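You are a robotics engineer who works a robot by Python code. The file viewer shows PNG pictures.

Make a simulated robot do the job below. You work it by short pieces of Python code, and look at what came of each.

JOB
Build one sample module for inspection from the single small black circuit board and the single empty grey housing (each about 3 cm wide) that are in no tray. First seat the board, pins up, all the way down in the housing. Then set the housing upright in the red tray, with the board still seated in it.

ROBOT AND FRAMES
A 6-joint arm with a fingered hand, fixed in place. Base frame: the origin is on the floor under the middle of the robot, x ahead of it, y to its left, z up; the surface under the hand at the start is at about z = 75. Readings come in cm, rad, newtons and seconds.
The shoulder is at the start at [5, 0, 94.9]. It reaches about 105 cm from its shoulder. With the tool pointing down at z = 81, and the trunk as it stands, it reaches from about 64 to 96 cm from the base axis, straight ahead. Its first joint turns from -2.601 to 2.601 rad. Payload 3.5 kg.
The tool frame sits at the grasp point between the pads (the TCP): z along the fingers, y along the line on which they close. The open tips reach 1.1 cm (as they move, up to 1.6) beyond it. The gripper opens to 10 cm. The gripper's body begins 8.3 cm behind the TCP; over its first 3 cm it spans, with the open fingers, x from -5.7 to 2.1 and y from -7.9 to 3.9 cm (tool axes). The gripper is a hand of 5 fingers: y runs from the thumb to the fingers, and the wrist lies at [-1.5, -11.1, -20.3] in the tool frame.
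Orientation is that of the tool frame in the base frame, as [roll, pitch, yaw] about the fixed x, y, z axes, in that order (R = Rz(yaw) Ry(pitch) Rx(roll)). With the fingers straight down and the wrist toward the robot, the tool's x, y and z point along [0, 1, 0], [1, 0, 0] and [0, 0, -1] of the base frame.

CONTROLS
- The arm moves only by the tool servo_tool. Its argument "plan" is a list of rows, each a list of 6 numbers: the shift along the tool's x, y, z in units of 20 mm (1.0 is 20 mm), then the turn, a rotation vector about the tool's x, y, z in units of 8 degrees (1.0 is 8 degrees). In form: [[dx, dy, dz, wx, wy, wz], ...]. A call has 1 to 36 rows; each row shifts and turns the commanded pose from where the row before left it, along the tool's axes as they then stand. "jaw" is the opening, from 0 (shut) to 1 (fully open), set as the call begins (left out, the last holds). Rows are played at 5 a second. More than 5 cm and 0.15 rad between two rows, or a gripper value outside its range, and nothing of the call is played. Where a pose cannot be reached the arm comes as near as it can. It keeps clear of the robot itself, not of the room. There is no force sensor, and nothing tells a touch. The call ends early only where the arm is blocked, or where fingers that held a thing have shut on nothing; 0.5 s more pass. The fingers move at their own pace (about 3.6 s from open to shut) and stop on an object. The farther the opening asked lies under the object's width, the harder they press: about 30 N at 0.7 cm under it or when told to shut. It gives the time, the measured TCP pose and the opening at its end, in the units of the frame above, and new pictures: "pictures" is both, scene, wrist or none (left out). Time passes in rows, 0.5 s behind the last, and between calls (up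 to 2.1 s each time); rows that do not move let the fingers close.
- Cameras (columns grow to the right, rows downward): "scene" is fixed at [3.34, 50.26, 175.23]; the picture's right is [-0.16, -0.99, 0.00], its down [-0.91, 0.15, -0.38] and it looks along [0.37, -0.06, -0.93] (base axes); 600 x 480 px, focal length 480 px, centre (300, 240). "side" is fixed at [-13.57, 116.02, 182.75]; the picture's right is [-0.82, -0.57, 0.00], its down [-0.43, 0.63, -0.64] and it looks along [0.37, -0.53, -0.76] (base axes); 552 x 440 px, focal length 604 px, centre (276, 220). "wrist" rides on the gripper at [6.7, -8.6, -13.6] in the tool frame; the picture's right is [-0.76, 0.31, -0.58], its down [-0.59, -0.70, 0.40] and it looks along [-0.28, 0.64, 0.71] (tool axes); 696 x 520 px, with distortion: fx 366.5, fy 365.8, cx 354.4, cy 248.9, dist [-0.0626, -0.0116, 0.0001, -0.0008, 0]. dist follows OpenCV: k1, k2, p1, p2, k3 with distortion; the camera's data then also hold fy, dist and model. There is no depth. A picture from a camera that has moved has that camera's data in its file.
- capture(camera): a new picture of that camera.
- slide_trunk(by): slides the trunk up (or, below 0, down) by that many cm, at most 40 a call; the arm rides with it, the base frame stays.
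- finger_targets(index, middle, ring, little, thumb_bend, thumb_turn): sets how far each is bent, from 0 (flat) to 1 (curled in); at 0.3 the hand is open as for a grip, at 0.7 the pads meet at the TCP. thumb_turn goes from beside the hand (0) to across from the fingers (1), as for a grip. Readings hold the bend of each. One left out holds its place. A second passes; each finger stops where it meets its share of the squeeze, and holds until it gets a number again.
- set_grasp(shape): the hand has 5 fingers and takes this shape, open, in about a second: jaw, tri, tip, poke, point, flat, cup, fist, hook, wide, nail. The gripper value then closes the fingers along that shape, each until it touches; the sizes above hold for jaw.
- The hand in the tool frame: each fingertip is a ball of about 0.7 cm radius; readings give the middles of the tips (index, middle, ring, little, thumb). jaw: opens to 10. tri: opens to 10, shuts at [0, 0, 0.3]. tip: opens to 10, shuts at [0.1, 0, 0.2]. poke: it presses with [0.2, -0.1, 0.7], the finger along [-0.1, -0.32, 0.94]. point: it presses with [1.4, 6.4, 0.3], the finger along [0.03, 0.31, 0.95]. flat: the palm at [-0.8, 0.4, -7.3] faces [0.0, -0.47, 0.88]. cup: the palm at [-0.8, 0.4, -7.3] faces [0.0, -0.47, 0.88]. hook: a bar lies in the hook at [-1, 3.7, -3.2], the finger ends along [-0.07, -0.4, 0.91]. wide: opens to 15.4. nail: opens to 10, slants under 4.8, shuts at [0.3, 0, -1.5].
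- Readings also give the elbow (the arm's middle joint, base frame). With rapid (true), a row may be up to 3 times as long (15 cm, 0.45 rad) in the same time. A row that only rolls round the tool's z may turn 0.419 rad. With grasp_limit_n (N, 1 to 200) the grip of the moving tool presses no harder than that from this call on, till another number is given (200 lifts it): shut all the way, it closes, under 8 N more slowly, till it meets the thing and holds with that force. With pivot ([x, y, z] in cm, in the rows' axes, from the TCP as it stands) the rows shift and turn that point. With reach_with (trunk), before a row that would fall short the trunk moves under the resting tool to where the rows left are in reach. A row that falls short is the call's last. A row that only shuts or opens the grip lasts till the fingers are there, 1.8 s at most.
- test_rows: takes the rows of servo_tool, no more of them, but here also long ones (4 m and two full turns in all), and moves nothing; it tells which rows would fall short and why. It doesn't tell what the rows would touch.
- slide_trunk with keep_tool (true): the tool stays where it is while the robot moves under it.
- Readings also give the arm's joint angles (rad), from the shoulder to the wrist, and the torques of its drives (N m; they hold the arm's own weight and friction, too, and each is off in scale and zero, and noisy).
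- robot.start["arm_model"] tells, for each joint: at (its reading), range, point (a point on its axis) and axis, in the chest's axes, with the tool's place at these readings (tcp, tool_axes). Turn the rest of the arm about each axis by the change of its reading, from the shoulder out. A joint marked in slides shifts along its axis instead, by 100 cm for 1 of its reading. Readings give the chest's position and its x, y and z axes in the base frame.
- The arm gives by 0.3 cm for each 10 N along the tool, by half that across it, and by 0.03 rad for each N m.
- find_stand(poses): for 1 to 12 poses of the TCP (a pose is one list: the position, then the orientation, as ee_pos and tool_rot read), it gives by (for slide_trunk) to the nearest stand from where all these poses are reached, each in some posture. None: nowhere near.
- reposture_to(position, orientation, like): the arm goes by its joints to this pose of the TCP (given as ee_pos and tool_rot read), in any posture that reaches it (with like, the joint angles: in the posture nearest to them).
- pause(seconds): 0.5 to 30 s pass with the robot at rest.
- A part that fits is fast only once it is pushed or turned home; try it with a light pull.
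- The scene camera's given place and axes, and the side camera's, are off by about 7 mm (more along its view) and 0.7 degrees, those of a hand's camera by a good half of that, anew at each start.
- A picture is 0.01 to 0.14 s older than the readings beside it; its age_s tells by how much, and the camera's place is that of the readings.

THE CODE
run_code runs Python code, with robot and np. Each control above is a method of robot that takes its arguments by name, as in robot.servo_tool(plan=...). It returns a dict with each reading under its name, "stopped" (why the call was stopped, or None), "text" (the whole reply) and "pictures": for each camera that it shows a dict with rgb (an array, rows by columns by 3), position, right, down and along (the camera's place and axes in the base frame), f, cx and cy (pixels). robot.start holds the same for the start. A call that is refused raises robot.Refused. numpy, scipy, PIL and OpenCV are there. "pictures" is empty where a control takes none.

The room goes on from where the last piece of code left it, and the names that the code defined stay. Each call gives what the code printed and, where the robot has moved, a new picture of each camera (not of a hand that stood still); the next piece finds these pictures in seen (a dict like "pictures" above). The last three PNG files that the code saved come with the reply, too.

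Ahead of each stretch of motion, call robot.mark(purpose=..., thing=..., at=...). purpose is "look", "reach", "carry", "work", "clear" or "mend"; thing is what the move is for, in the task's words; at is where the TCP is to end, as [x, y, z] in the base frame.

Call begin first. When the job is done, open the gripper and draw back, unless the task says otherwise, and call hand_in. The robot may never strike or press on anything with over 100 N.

Request:
begin()

```text
The code runs in /workdir/runs/start0.
t: 0.0
ee_pos: [58.09, 21.27, 100.83]
tool_rot: [-3.141, 0.002, 1.569]
finger_gap: 9.96
shape: jaw
bend: [0.3, 0.3, 0.3, 0.3, 0.3, 0.98]
fingertips: [[0.6, 5.54, 0.03], [-1.02, 5.72, 0.39], [-2.75, 5.7, -0.02], [-4.32, 5.24, -2.07], [0.06, -5.71, 0.31]]
joint angles: [-0.438, 2.087, 0.0, 0.052, -0.258, -1.491, 0.379]
joint torques: [-0.18, 14.38, -1.12, 11.91, -0.34, 0.71, -0.01]
elbow: [39.04, 16.4, 116.35]
trunk travel left (down, up): [-44.4, 26.6]
chest position: [0.01, 0.19, 94.94]
chest axes: [[1.0, 0.0004, -0.0005], [-0.0004, 1.0, -0.0012], [0.0005, 0.0012, 1.0]]
at 0 s; pictures: scene, wrist, side
```

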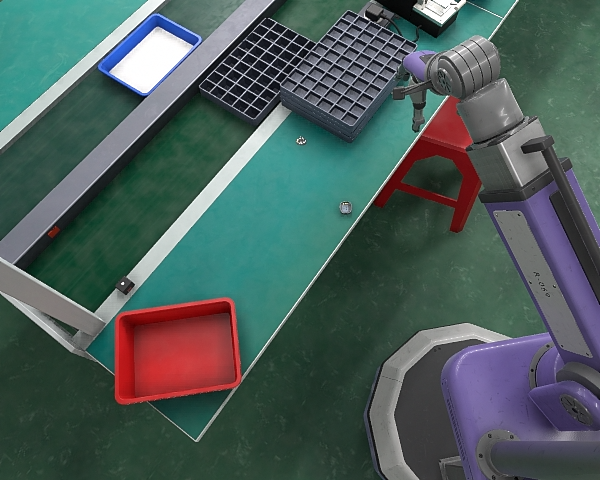

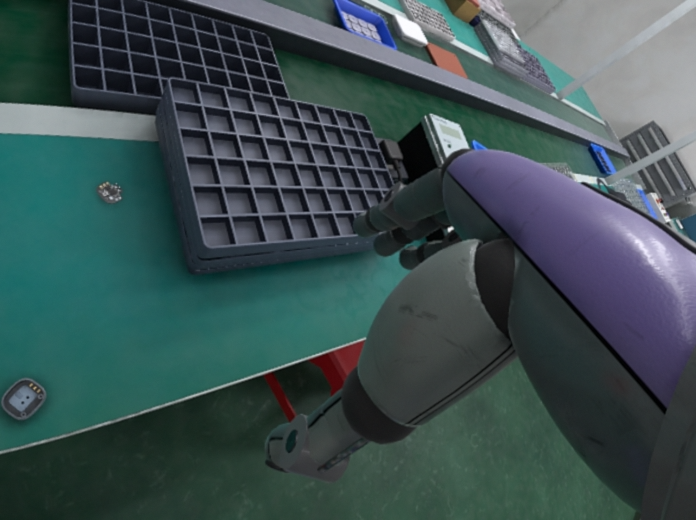

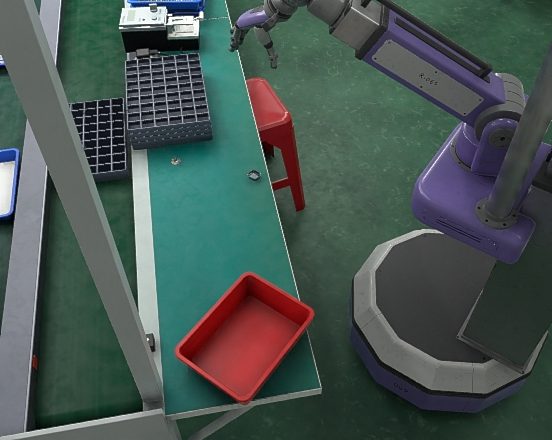

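```python
from PIL import Image
import cv2
print(robot.start.keys())
print(robot.start['arm_model'])
P=robot.start['pictures']
for k,v in P.items():
    print(k,{a:(b if a!='rgb' else b.shape) for a,b in v.items()})
def crop(im,c,r,s=8,name=None):
    x,y=int(c[0]),int(c[1])
    p=np.pad(im,((r,r),(r,r),(0,0)))
    a=p[y:y+2*r,x:x+2*r]
    a=cv2.resize(a,None,fx=s,fy=s,interpolation=cv2.INTER_CUBIC)
    if name: Image.fromarray(a).save(name)
    return a
a=np.hstack([crop(P['wrist']['rgb'],(110,192),30),crop(P['wrist']['rgb'],(26,399),30)])
b=np.hstack([crop(P['scene']['rgb'],(301,141),15,16),crop(P['scene']['rgb'],(346,207),15,16)])
c=np.hstack([crop(P['side']['rgb'],(176,161),15,16),crop(P['side']['rgb'],(254,175),15,16)])
Image.fromarray(a).save('a.png');Image.fromarray(b).save('b.png');Image.fromarray(c).save('c.png')
```

```text
dict_keys(['stopped', 'text', 't', 'ee_pos', 'tool_rot', 'finger_gap', 'shape', 'bend', 'fingertips', 'joint angles', 'joint torques', 'elbow', 'trunk travel left (down, up)', 'chest position', 'chest axes', 'pictures', 'arm_model'])
{'at': [-0.43773, 2.08706, 0.0, 0.05236, -0.25848, -1.49086, 0.37839], 'range': [[-2.56563, 2.56563], [0.66323, 2.40855], [0.0, 0.0], [0.0, 0.33161], [-2.86234, 2.86234], [-2.00713, 2.00713], [-3.00197, 3.00197]], 'point': [[4.96, -0.09, -12.97], [4.96, -0.11, 0.03], [33.3, 13.14, 17.83], [39.0, 15.8, 21.41], [39.0, 15.8, 21.41], [46.87, 19.48, 26.36], [50.79, 19.49, 21.17]], 'axis': [[0.0005, 0.0012, -1.0], [0.4239, -0.9057, -0.0008], [0.0, 0.0, 0.0], [0.7874, 0.368, 0.4945], [0.7874, 0.368, 0.4945], [0.2954, -0.9294, 0.2213], [0.6021, 0.0013, -0.7984]], 'slides': [False, False, False, True, False, False, False], 'tcp': [58.0, 21.01, 6.07], 'tool_axes': [[-0.0005, 1.0, 0.0013], [1.0, 0.0005, 0.0004], [0.0004,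 0.0013, -1.0]]}
scene {'position': array([  3.34,  50.26, 175.23]), 'right': array([-0.1648, -0.9863,  0.    ]), 'down': array([-0.9135,  0.1526, -0.377 ]), 'along': array([ 0.3719, -0.0621, -0.9262]), 'f': 480.5, 'cx': 300.0, 'cy': 240.0, 'age_s': 0.036, 'rgb': (480, 600, 3)}
wrist {'position': array([ 49.5 ,  27.86, 114.49]), 'right': array([ 0.3081, -0.7555,  0.5781]), 'down': array([-0.703 , -0.5902, -0.3968]), 'along': array([ 0.641 , -0.2841, -0.713 ]), 'f': 366.5, 'cx': 354.4, 'cy': 248.9, 'fy': 365.8, 'dist': array([-0.0626, -0.0116,  0.0001, -0.0008,  0.    ]), 'model': 'radial', 'age_s': 0.037, 'rgb': (520, 696, 3)}
side {'position': array([-13.57, 116.02, 182.75]), 'right': array([-0.8228, -0.5683,  0.    ]), 'down': array([-0.4345,  0.6291, -0.6445]), 'along': array([ 0.3663, -0.5303, -0.7646]), 'f': 604.4, 'cx': 276.0, 'cy': 220.0, 'age_s': 0.048, 'rgb': (440, 552, 3)}
at 0 s; pictures: a.png, b.png, c.png
```

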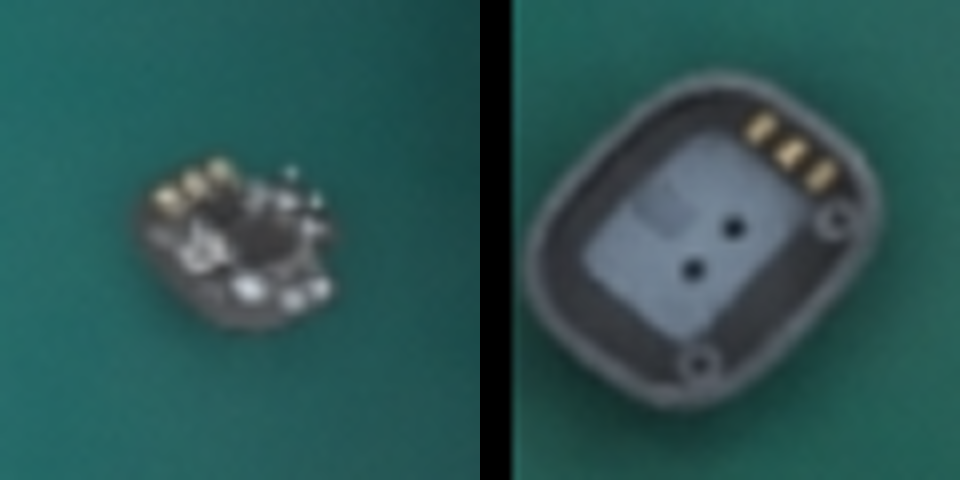

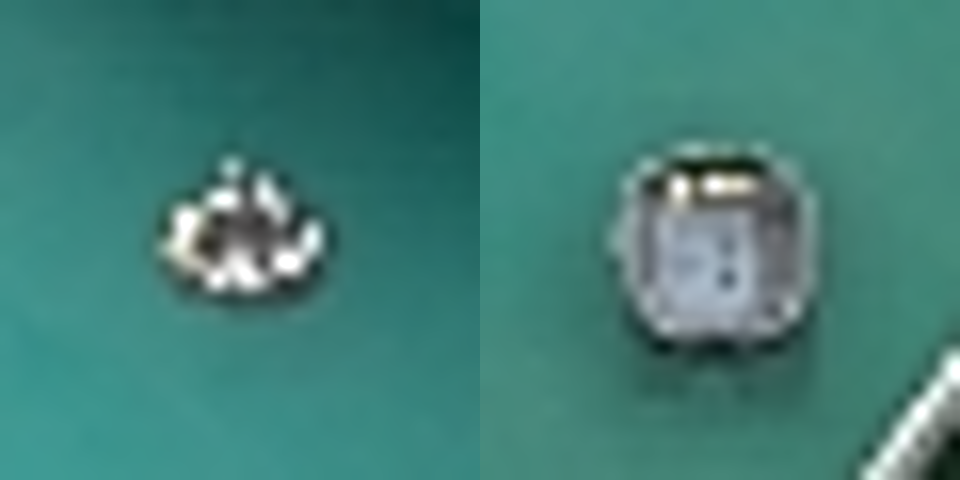

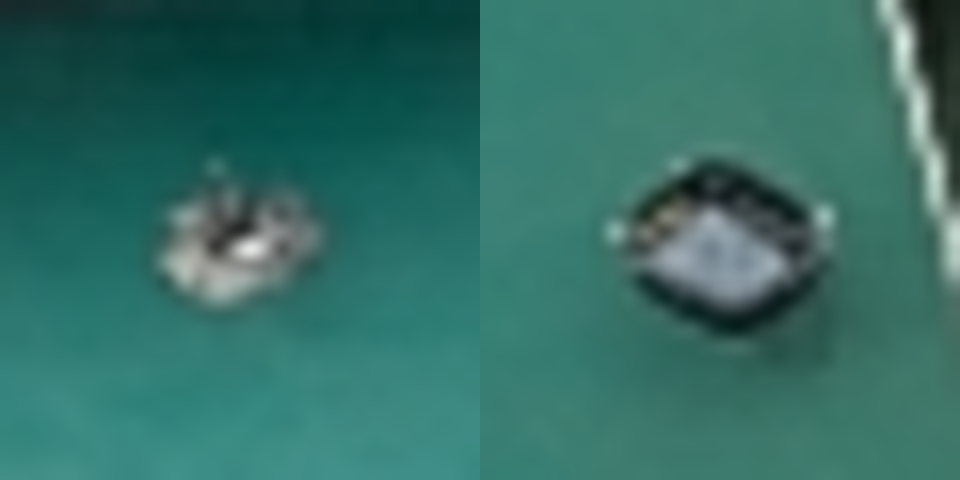

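```python
from scipy.spatial.transform import Rotation as Rot
def ray(c,u,v):
    if 'dist' in c:
        K=np.array([[c['f'],0,c['cx']],[0,c['fy'],c['cy']],[0,0,1]])
        x,y=cv2.undistortPoints(np.array([[[u,v]]],float),K,np.array(c['dist'])).ravel()
    else:
        x=(u-c['cx'])/c['f'];y=(v-c['cy'])/c['f']
    d=x*np.array(c['right'])+y*np.array(c['down'])+np.array(c['along'])
    return np.array(c['position'],float),d/np.linalg.norm(d)
def onz(c,u,v,z):
    o,d=ray(c,u,v);return o+d*(z-o[2])/d[2]
def tri(obs):
    A=np.zeros((3,3));b=np.zeros(3)
    rs=[ray(*o) for o in obs]
    for o,d in rs:
        M=np.eye(3)-np.outer(d,d);A+=M;b+=M@o
    p=np.linalg.solve(A,b)
    return p,[round(float(np.linalg.norm(np.cross(p-o,d))),2) for o,d in rs]
def proj(c,p):
    p=np.atleast_2d(np.array(p,float))-np.array(c['position'])
    X=np.stack([p@np.array(c['right']),p@np.array(c['down']),p@np.array(c['along'])],1)
    K=np.array([[c['f'],0,c['cx']],[0,c.get('fy',c['f']),c['cy']],[0,0,1]])
    return cv2.projectPoints(X,np.zeros(3),np.zeros(3),K,np.array(c.get('dist',np.zeros(5)),float))[0].reshape(-1,2)
np.set_printoptions(precision=3,suppress=True)
S,W,D=P['scene'],P['wrist'],P['side']
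print('board',tri([(S,301,141),(W,110,192),(D,175.5,161)]), onz(S,301,141,75.3),onz(W,110,192,75.3),onz(D,175.5,161,75.3))
print('housing',tri([(S,345.5,207),(W,23.6,398.5),(D,253.6,175)]),onz(S,345.5,207,76),onz(W,23.6,398.5,76),onz(D,253.6,175,76))
for s,d in [((115,313),(175,351)),((234,297),(247,270)),((241,386),(316,313)),((116,405),(245,404))]:
    print(tri([(S,*s),(D,*d)]))
for u,v in [(196,441),(410,150),(358,219)]: print('edge',onz(S,u,v,75))
for u,v in [(322,392),(258,135)]: print('edge',onz(D,u,v,75))
for u,v in [(0,452),(360,340)]: print('edge',onz(W,u,v,75))
for u,v in [(280,103),(351,141)]: print('stack',onz(S,u,v,75))
print(tri([(S,280,84),(D,127,130),(W,165,80)]),tri([(S,353,129),(D,211,120),(W,201,255)]))
```

```text
board (array([69.494, 39.738, 75.576]), [0.8, 0.43, 0.43]) [69.264 39.002 75.3  ] [69.766 40.268 75.3  ] [69.968 39.881 75.3  ]
housing (array([50.067, 32.676, 75.779]), [0.87, 0.43, 0.54]) [49.525 31.966 76.   ] [50.055 33.08  76.   ] [50.357 33.184 76.   ]
(array([31.763, 82.674, 81.973]), [0.3, 0.3])
(array([32.08 , 59.398, 80.14 ]), [0.7, 0.7])
(array([14.594, 60.083, 80.478]), [0.85, 0.85])
(array([14.841, 83.212, 81.358]), [0.73, 0.73])
edge [ 5.692 70.161 75.   ]
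edge [62.532 13.186 75.   ]
edge [46.522 29.566 75.   ]
edge [ 6.892 71.179 75.   ]
edge [58.68  19.799 75.   ]
edge [45.782 32.254 75.   ]
edge [72.603  6.068 75.   ]
stack [81.596 42.357 75.   ]
stack [67.436 26.845 75.   ]
(array([81.283, 42.972, 82.356]), [0.87, 0.51, 0.57]) (array([66.295, 28.232, 82.285]), [0.9, 0.59, 0.5])
at 0 s; pictures: none, as the robot has not moved
```

```python
def ortho(c,ctr,z,half=3,n=480):
    # up = +x, left = +y
    g=(np.arange(n)+.5)/n*2*half-half
    X=ctr[0]-g[:,None]+0*g[None,:];Y=ctr[1]-g[None,:]+0*g[:,None]
    uv=proj(c,np.stack([X.ravel(),Y.ravel(),np.full(n*n,z)],1)).reshape(n,n,2).astype(np.float32)
    return cv2.remap(c['rgb'],uv[...,0],uv[...,1],cv2.INTER_CUBIC)
a=np.hstack([ortho(W,(69.77,40.27),75.3),ortho(W,(50.05,33.08),76)])
b=np.hstack([ortho(S,(69.26,39.0),75.3),ortho(S,(49.5,31.97),76)])
c=np.hstack([ortho(D,(69.97,39.88),75.3),ortho(D,(50.36,33.18),76)])
Image.fromarray(a).save('a.png');Image.fromarray(b).save('b.png');Image.fromarray(c).save('c.png')
print(proj(W,robot.start['ee_pos']))
```

```text
[[348.589 318.642]]
at 0 s; pictures: a.png, b.png, c.png
```

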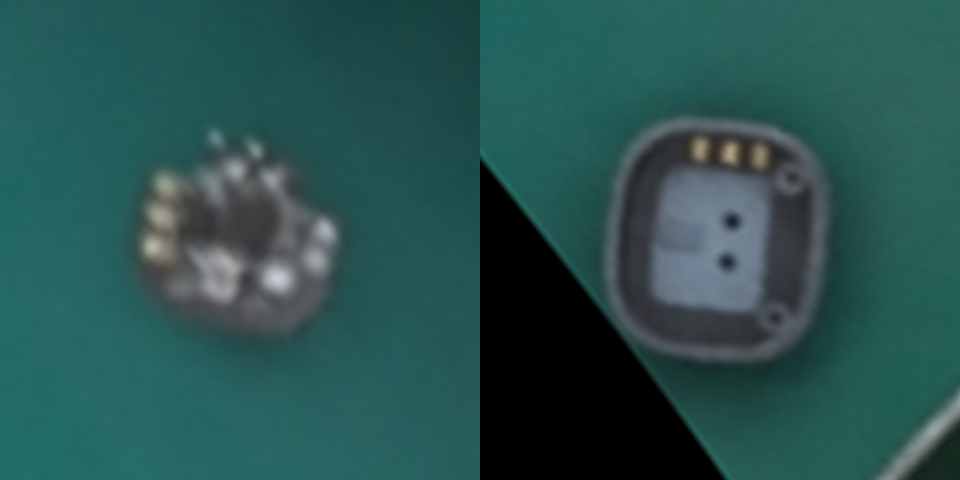

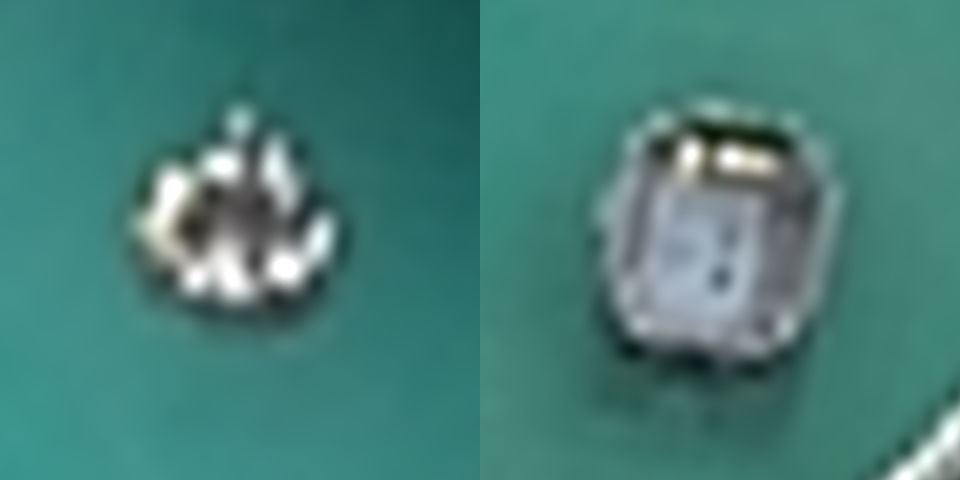

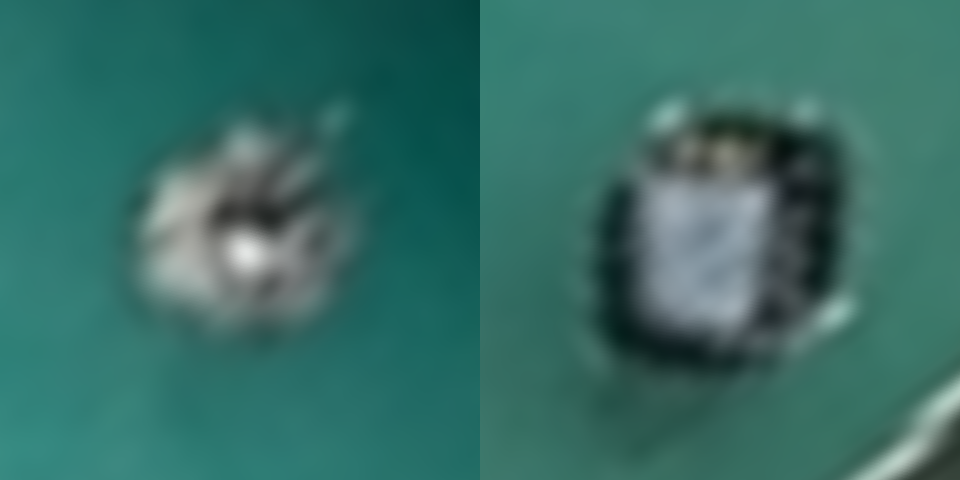

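```python
from scipy.optimize import least_squares
AM=robot.start['arm_model']
def fk(q,chest=(0.01,0.19,94.94)):
    R=np.array(AM['tool_axes']).T.copy();p=np.array(AM['tcp'],float)
    for i in range(6,-1,-1):
        d=q[i]-AM['at'][i];ax=np.array(AM['axis'][i]);pt=np.array(AM['point'][i])
        if np.linalg.norm(ax)<.5: continue
        if AM['slides'][i]: p=p+ax*d*100
        else:
            Q=Rot.from_rotvec(ax*d).as_matrix();p=pt+Q@(p-pt);R=Q@R
    return p+np.array(chest),R
def Rdown(psi):
    a=np.radians(psi);y=np.array([np.cos(a),np.sin(a),0]);z=np.array([0,0,-1.]);return np.stack([np.cross(y,z),y,z],1)
def rpy(R): return Rot.from_matrix(R).as_euler('xyz')
idx=[0,1,3,4,5,6]
def ik(p,R,cz=94.94,q0=None):
    q0=np.array(AM['at'] if q0 is None else q0,float)
    def f(x):
        q=q0.copy();q[idx]=x;pp,RR=fk(q,(0.01,0.19,cz))
        return np.r_[pp-p,20*Rot.from_matrix(RR@R.T).as_rotvec()]
    s=least_squares(f,q0[idx]);return s.x,round(s.cost,4)
for cz in (95,100,105,110,115,120):
    print(cz)
    for nm,p,psi in [('board',(69.6,39.9,75),75),('hous',(50.1,32.9,75),-6),('hous hi',(50.1,32.9,82),-6),('hous84',(50.1,32.9,75),84),('tray',(23.3,71.3,76),60),('tray hi',(23.3,71.3,88),60),('look',(57,28,88),20)]:
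        print('  ',nm,ik(np.array(p),Rdown(psi),cz))
print(robot.find_stand(poses=[[69.6,39.9,75,*rpy(Rdown(75))],[50.1,32.9,75,*rpy(Rdown(-6))],[23.3,71.3,76,*rpy(Rdown(60))]]))
```

```text
95
   board (array([-0.426,  1.574,  0.214,  0.525, -1.182, -0.988]), np.float64(0.0))
   hous (array([-0.764,  1.575, -0.01 , -0.521, -1.176,  0.974]), np.float64(0.0))
   hous hi (array([-0.764,  1.723, -0.005, -0.497, -1.306,  0.898]), np.float64(0.0))
   hous84 (array([-0.444,  1.575,  0.023,  0.57 , -1.256, -1.114]), np.float64(0.0))
   tray (array([-1.344,  1.59 ,  0.145, -0.214, -0.977,  0.36 ]), np.float64(0.0))
   tray hi (array([-1.344,  1.779,  0.158, -0.193, -1.162,  0.317]), np.float64(0.0))
   look (array([-0.495,  1.84 ,  0.016, -0.095, -1.202,  0.151]), np.float64(0.0))
100
   board (array([-0.426,  1.502,  0.216,  0.542, -1.12 , -1.028]), np.float64(0.0))
   hous (array([-0.764,  1.469, -0.008, -0.547, -1.085,  1.033]), np.float64(0.0))
   hous hi (array([-0.764,  1.618, -0.01 , -0.513, -1.213,  0.951]), np.float64(0.0))
   hous84 (array([-0.444,  1.476,  0.026,  0.59 , -1.173, -1.172]), np.float64(0.0))
   tray (array([-1.344,  1.51 ,  0.146, -0.226, -0.899,  0.382]), np.float64(0.0))
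   tray hi (array([-1.344,  1.701,  0.15 , -0.2  , -1.086,  0.333]), np.float64(0.0))
   look (array([-0.495,  1.741,  0.005, -0.099, -1.103,  0.161]), np.float64(0.0))
105
   board (array([-0.426,  1.43 ,  0.221,  0.561, -1.059, -1.07 ]), np.float64(0.0))
   hous (array([-0.764,  1.365, -0.   , -0.579, -0.997,  1.097]), np.float64(0.0))
   hous hi (array([-0.764,  1.511, -0.01 , -0.536, -1.121,  1.009]), np.float64(0.0))
   hous84 (array([-0.444,  1.379,  0.033,  0.616, -1.093, -1.233]), np.float64(0.0))
   tray (array([-1.344,  1.43 ,  0.151, -0.242, -0.822,  0.406]), np.float64(0.0))
   tray hi (array([-1.344,  1.622,  0.145, -0.209, -1.008,  0.352]), np.float64(0.0))
   look (array([-0.495,  1.638, -0.001, -0.105, -1.001,  0.173]), np.float64(0.0))
110
   board (array([-0.426,  1.361,  0.23 ,  0.584, -1.001, -1.114]), np.float64(0.0))
   hous (array([-0.764,  1.265,  0.012, -0.619, -0.915,  1.166]), np.float64(0.0))
   hous hi (array([-0.764,  1.406, -0.004, -0.566, -1.032,  1.071]), np.float64(0.0))
   hous84 (array([-0.444,  1.285,  0.044,  0.647, -1.017, -1.296]), np.float64(0.0))
   tray (array([-1.344,  1.353,  0.159, -0.262, -0.747,  0.433]), np.float64(0.0))
   tray hi (array([-1.344,  1.542,  0.145, -0.221, -0.93 ,  0.373]), np.float64(0.0))
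   look (array([-0.495,  1.533, -0.001, -0.113, -0.897,  0.187]), np.float64(0.0))
115
   board (array([-0.426,  1.293,  0.242,  0.61 , -0.944, -1.161]), np.float64(0.0))
   hous (array([-0.764,  1.172,  0.029, -0.666, -0.839,  1.239]), np.float64(0.0))
   hous hi (array([-0.764,  1.305,  0.007, -0.602, -0.947,  1.138]), np.float64(0.0))
   hous84 (array([-0.444,  1.196,  0.061,  0.684, -0.947, -1.362]), np.float64(0.0))
   tray (array([-1.344,  1.278,  0.172, -0.285, -0.675,  0.464]), np.float64(0.0))
   tray hi (array([-1.344,  1.462,  0.148, -0.235, -0.853,  0.396]), np.float64(0.0))
   look (array([-0.495,  1.43 ,  0.003, -0.124, -0.794,  0.203]), np.float64(0.0))
120
   board (array([-0.426,  1.227,  0.257,  0.639, -0.892, -1.209]), np.float64(0.0))
   hous (array([-0.764,  1.085,  0.051, -0.719, -0.772,  1.316]), np.float64(0.0))
   hous hi (array([-0.764,  1.208,  0.022, -0.646, -0.869,  1.209]), np.float64(0.0))
   hous84 (array([-0.443,  1.113,  0.081,  0.725, -0.884, -1.43 ]), np.float64(0.0))
   tray (array([-1.344,  1.206,  0.188, -0.313, -0.606,  0.5  ]), np.float64(0.0))
   tray hi (array([-1.344,  1.384,  0.155, -0.253, -0.777,  0.422]), np.float64(0.0))
   look (array([-0.495,  1.329,  0.012, -0.138, -0.694,  0.222]), np.float64(0.0))
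{'stopped': None, 'text': 'by: 20.0', 'by': 20.0, 'pictures': {}}
at 0 s; pictures: scene, wrist, side
```

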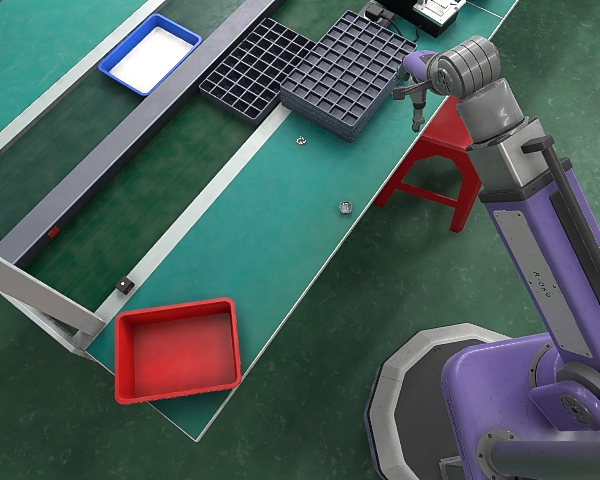

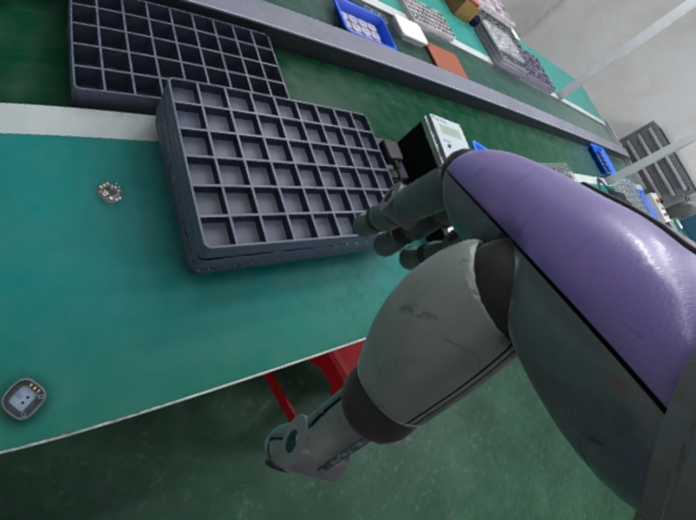

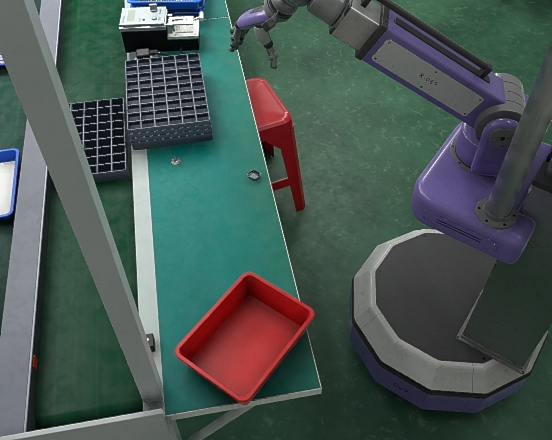

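```python
from scipy.spatial.transform import Slerp
from scipy.interpolate import PchipInterpolator
last=robot.start
def pose(r=None):
    r=r or last
    return np.array(r['ee_pos'],float),Rot.from_euler('xyz',r['tool_rot']).as_matrix()
def mkrows(way,start=None,step=2.4,ang=0.11,nmin=2):
    p0,R0=start or pose()
    ps=[p0]+[np.array(w[0],float) for w in way];Rs=[R0]+[w[1] for w in way]
    L=[0]
    for i in range(len(way)):
        L.append(L[-1]+max(np.linalg.norm(ps[i+1]-ps[i])/step,np.linalg.norm(Rot.from_matrix(Rs[i].T@Rs[i+1]).as_rotvec())/ang,1e-3))
    n=int(min(36,max(nmin,np.ceil(L[-1]*1.25))))
    t=np.arange(1,n+1)/n; s=(0.5*t+0.5*(3*t**2-2*t**3))*L[-1]; s[-1]=L[-1]
    pp=PchipInterpolator(L,np.array(ps))(s);RR=Slerp(L,Rot.from_matrix(np.array(Rs)))(np.clip(s,0,L[-1])).as_matrix()
    rows=[];p,R=p0,R0
    for a,B in zip(pp,RR):
        rows.append([*map(float,R.T@(a-p)/2),*map(float,np.degrees(Rot.from_matrix(R.T@B).as_rotvec())/8)]);p,R=a,B
    return rows
log=[]
def show(r):
    for k in ('stopped','t','ee_pos','tool_rot','finger_gap','bend','fingertips','joint angles','joint torques','chest position'): print(k,r.get(k))
def go(way,jaw=None,pictures='both',start=None,step=2.4,ang=0.11,nmin=2,**kw):
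    global last
    rows=mkrows(way,start,step,ang,nmin)
    if jaw is not None: kw['jaw']=jaw
    last=robot.servo_tool(plan=rows,pictures=pictures,**kw);log.append(last);show(last);return last
way=[((58,30,88),Rdown(30))]
print(robot.test_rows(plan=mkrows(way+[((68.5,39.5,83),Rdown(75))]))['text'])
robot.mark(purpose='reach',thing='small black circuit board',at=[69.6,39.9,77])
last=robot.set_grasp(shape='nail');show(last)
r1=go(way,jaw=0.38)
W1=r1['pictures']['wrist']
Image.fromarray(np.hstack([ortho(W1,(69.77,40.27),75.3),ortho(W1,(50.05,33.08),76)])).save('a.png')
```

```text
every row is in reach
fingertips at the last pose, as now bent (base frame): [[69.3, 44.9, 83.1], [71.0, 44.6, 82.7], [72.6, 44.2, 83.1], [74.0, 43.4, 85.2], [67.0, 33.8, 82.8]]
stopped None
t 0.9
ee_pos [58.12, 21.26, 100.85]
tool_rot [-3.141, 0.002, 1.569]
finger_gap 9.98
bend [0.3, 0.89, 0.9, 0.91, 0.29, 0.98]
fingertips [[0.11, 5.57, -0.01], [-0.86, -1.17, -2.86], [-2.44, -1.58, -3.57], [-3.43, -1.46, -4.15], [0.06, -5.71, 0.31]]
joint angles [-0.438, 2.087, 0.0, 0.052, -0.26, -1.492, 0.379]
joint torques [-0.16, 14.66, -1.14, 12.46, -0.34, 0.64, -0.02]
chest position [0.01, 0.19, 94.94]
stopped None
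t 3.8
ee_pos [57.92, 29.95, 88.01]
tool_rot [-3.138, -0.002, 2.099]
finger_gap 3.78
bend [0.66, 0.91, 0.94, 0.96, 0.45, 1.0]
fingertips [[0.22, 2.58, -1.39], [-0.79, -1.17, -3.17], [-2.33, -1.64, -4.15], [-3.42, -1.61, -5.0], [0.15, -2.62, -1.42]]
joint angles [-0.478, 1.836, 0.0, 0.035, 0.033, -1.194, -0.051]
joint torques [0.26, 15.78, -1.16, 6.06, 0.1, 0.62, -0.06]
chest position [0.02, 0.2, 94.94]
at 4 s; pictures: scene, wrist, side, a.png
```

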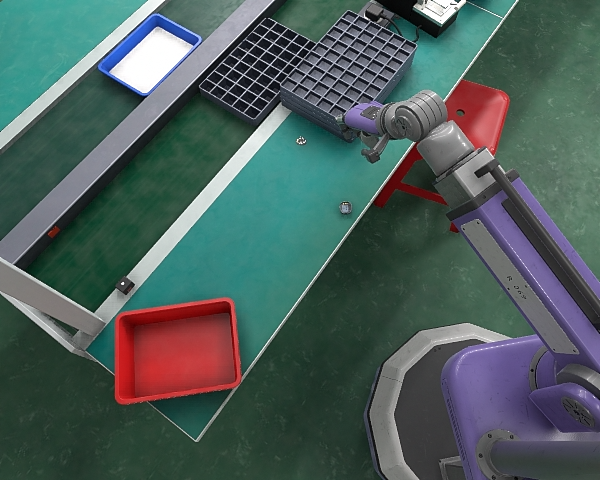

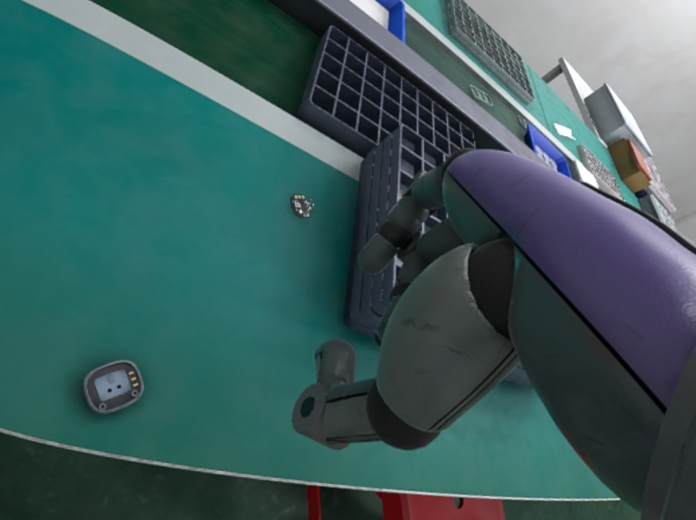

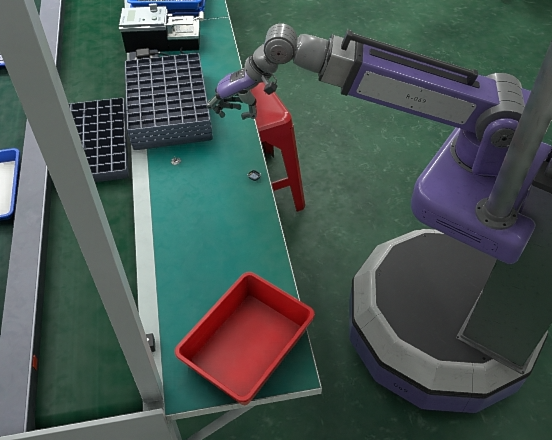

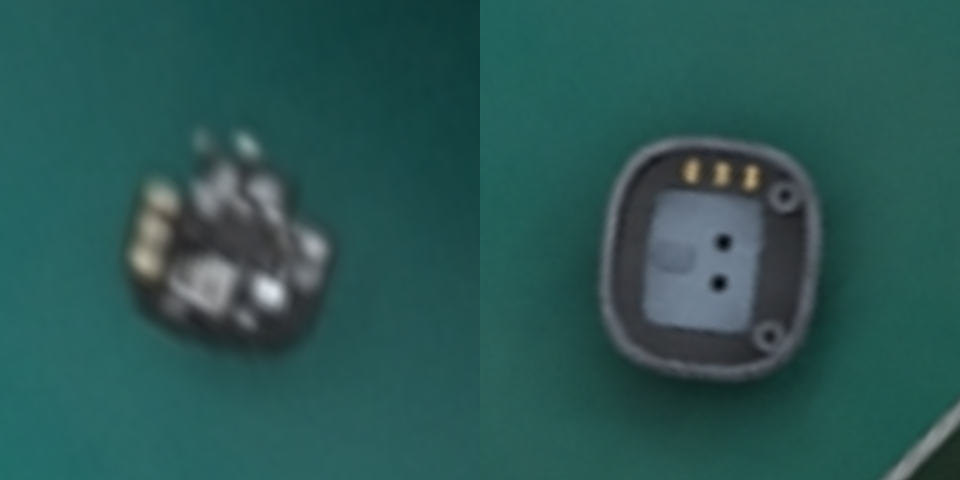

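```python
r2=go([((69.6,40.2,81),Rdown(75))])
W2=r2['pictures']['wrist']
Image.fromarray(ortho(W2,(69.7,40.3),75.3,2.5,800)).save('a.png')
uv=proj(W2,(69.7,40.3,75.3))[0];print(uv)
crop(W2['rgb'],uv,45,10,'b.png')
crop(W1['rgb'],(114,387),45,10,'c.png')
```

```text
stopped None
t 6.1
ee_pos [69.69, 40.15, 81.1]
tool_rot [3.134, 0.003, 2.883]
finger_gap 3.78
bend [0.66, 0.91, 0.94, 0.96, 0.45, 1.0]
fingertips [[0.22, 2.58, -1.39], [-0.79, -1.17, -3.17], [-2.33, -1.64, -4.15], [-3.42, -1.61, -5.0], [0.15, -2.62, -1.42]]
joint angles [-0.428, 1.665, 0.0, 0.216, 0.515, -1.255, -0.946]
joint torques [0.16, 20.28, -1.03, 1.51, 0.72, 0.39, -0.06]
chest position [0.06, 0.21, 94.94]
[297.084 343.296]
at 6 s; pictures: scene, wrist, side, a.png, b.png, c.png
```

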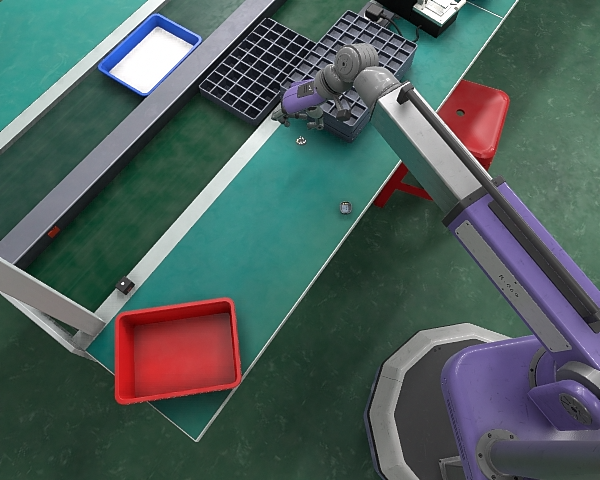

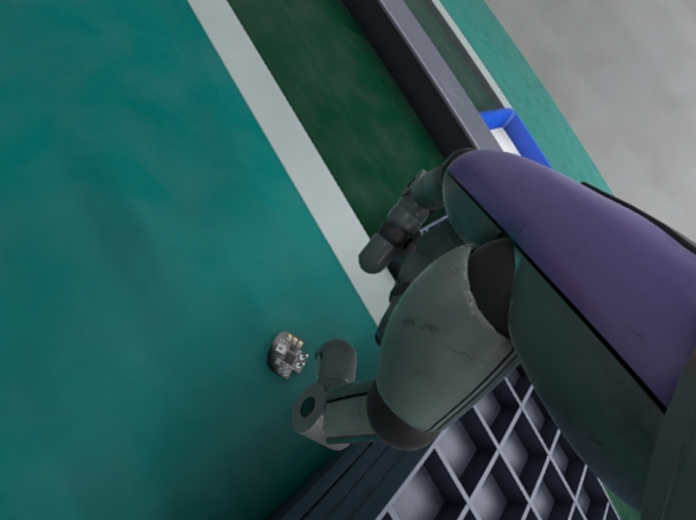

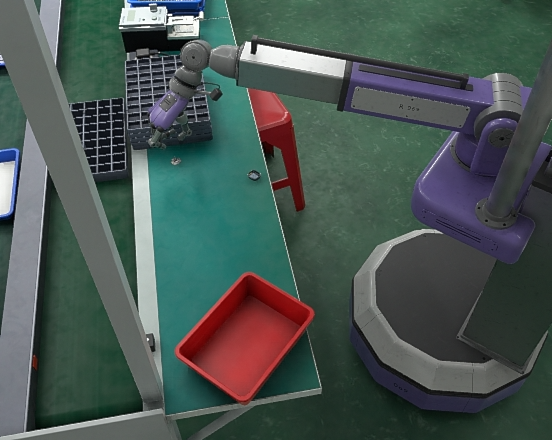

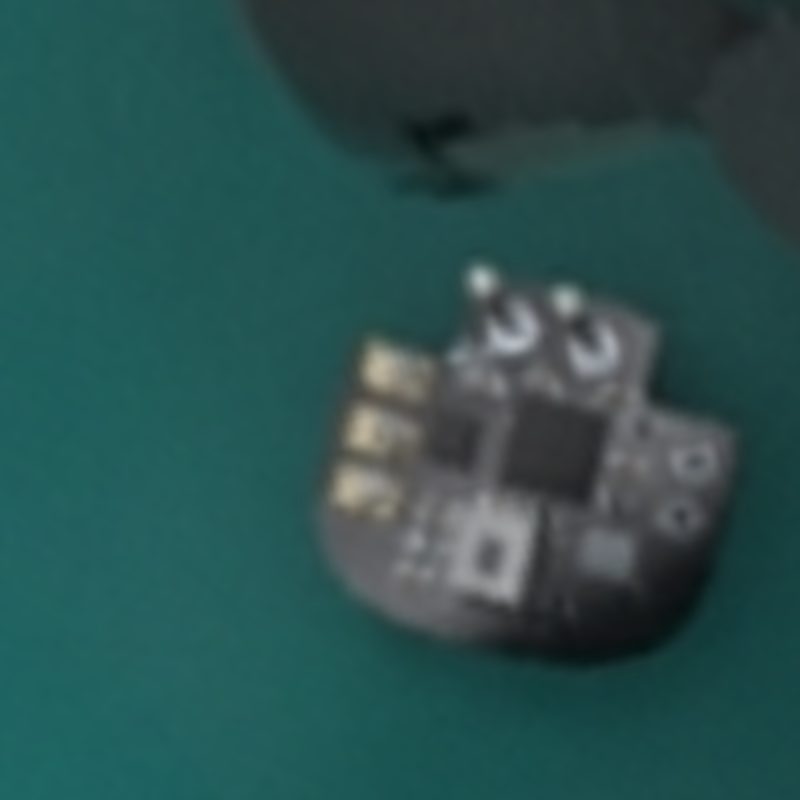

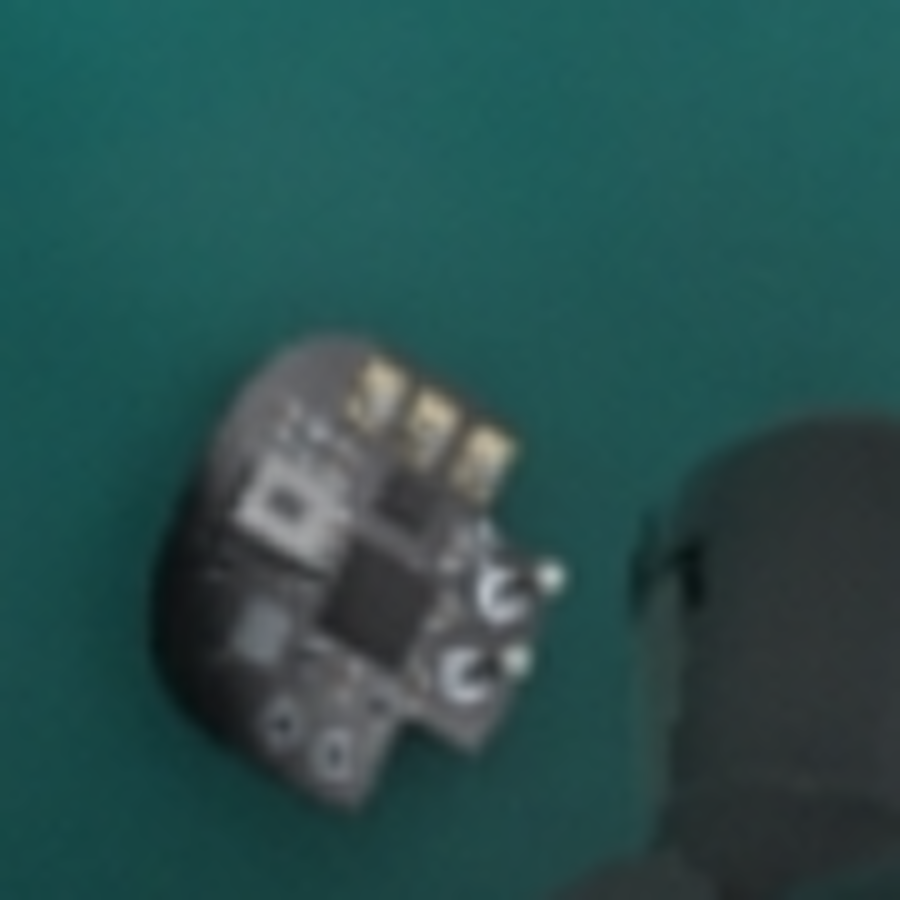

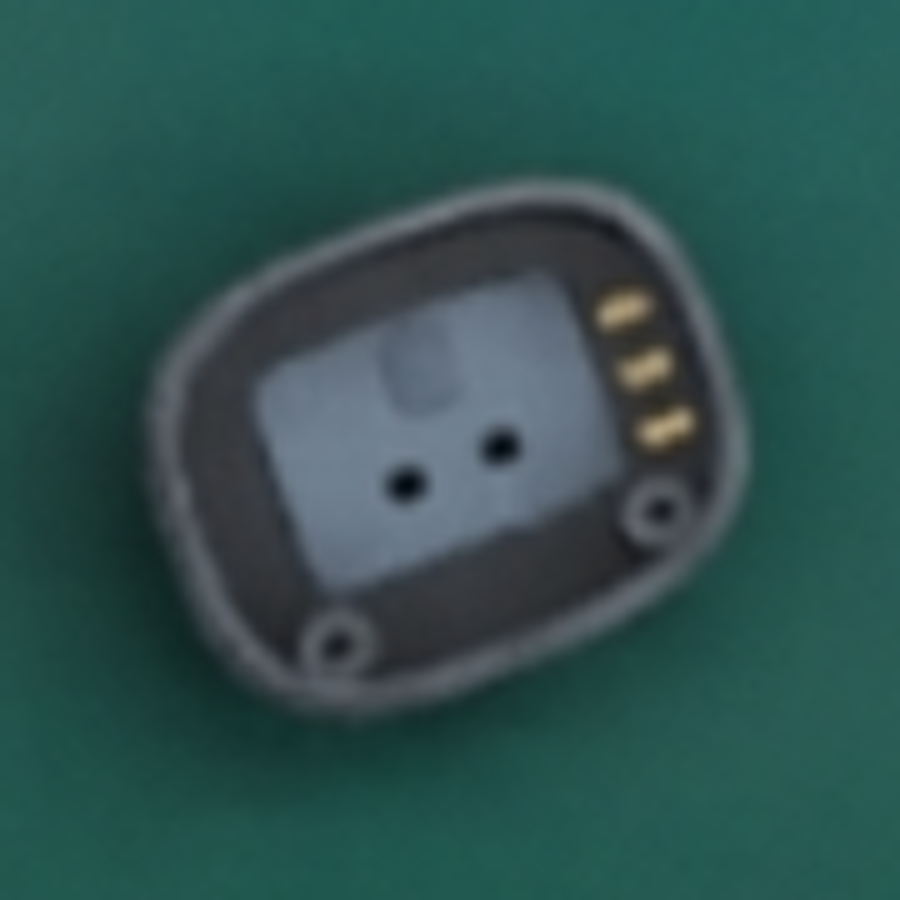

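```python
W0=W;r0=robot.start
p,R=pose(r2)
im=W2['rgb'].copy()
x0,y0,s=270,210,5
a=cv2.resize(im[y0:y0+200,x0:x0+160],None,fx=s,fy=s,interpolation=cv2.INTER_CUBIC)
a=np.clip((a/255.)**0.6*300,0,255).astype(np.uint8)
for i in (0,4):
    q=p+R@np.array(r2['fingertips'][i]);uv=proj(W2,q)[0];rad=0.7*366/np.dot(q-W2['position'],W2['along'])
    print(uv,rad)
    cv2.circle(a,(int((uv[0]-x0+.5)*s),int((uv[1]-y0+.5)*s)),int(rad*s),(255,0,0),1)
Image.fromarray(a).save('a.png')
Image.fromarray(cv2.resize(W0['rgb'][0:300,50:420],None,fx=3,fy=3,interpolation=cv2.INTER_CUBIC)).save('b.png')
Image.fromarray(cv2.resize(W1['rgb'][0:350,250:600],None,fx=3,fy=3,interpolation=cv2.INTER_CUBIC)).save('c.png')
for r in (r0,r1,r2):
    p,R=pose(r);c=r['pictures']['wrist'];print(R.T@(c['position']-p),R.T@c['right'],R.T@c['along'])
```

```text
[383.412 266.445] 14.386202233590598
[351.264 362.955] 17.695501846906957
[  6.547  -8.61  -13.668] [-0.756  0.309 -0.577] [-0.282  0.642  0.713]
[  6.765  -8.54  -13.616] [-0.757  0.307 -0.578] [-0.283  0.642  0.712]
[  6.828  -8.654 -13.637] [-0.757  0.309 -0.576] [-0.283  0.64   0.714]
at 6 s; pictures: a.png, b.png, c.png
```

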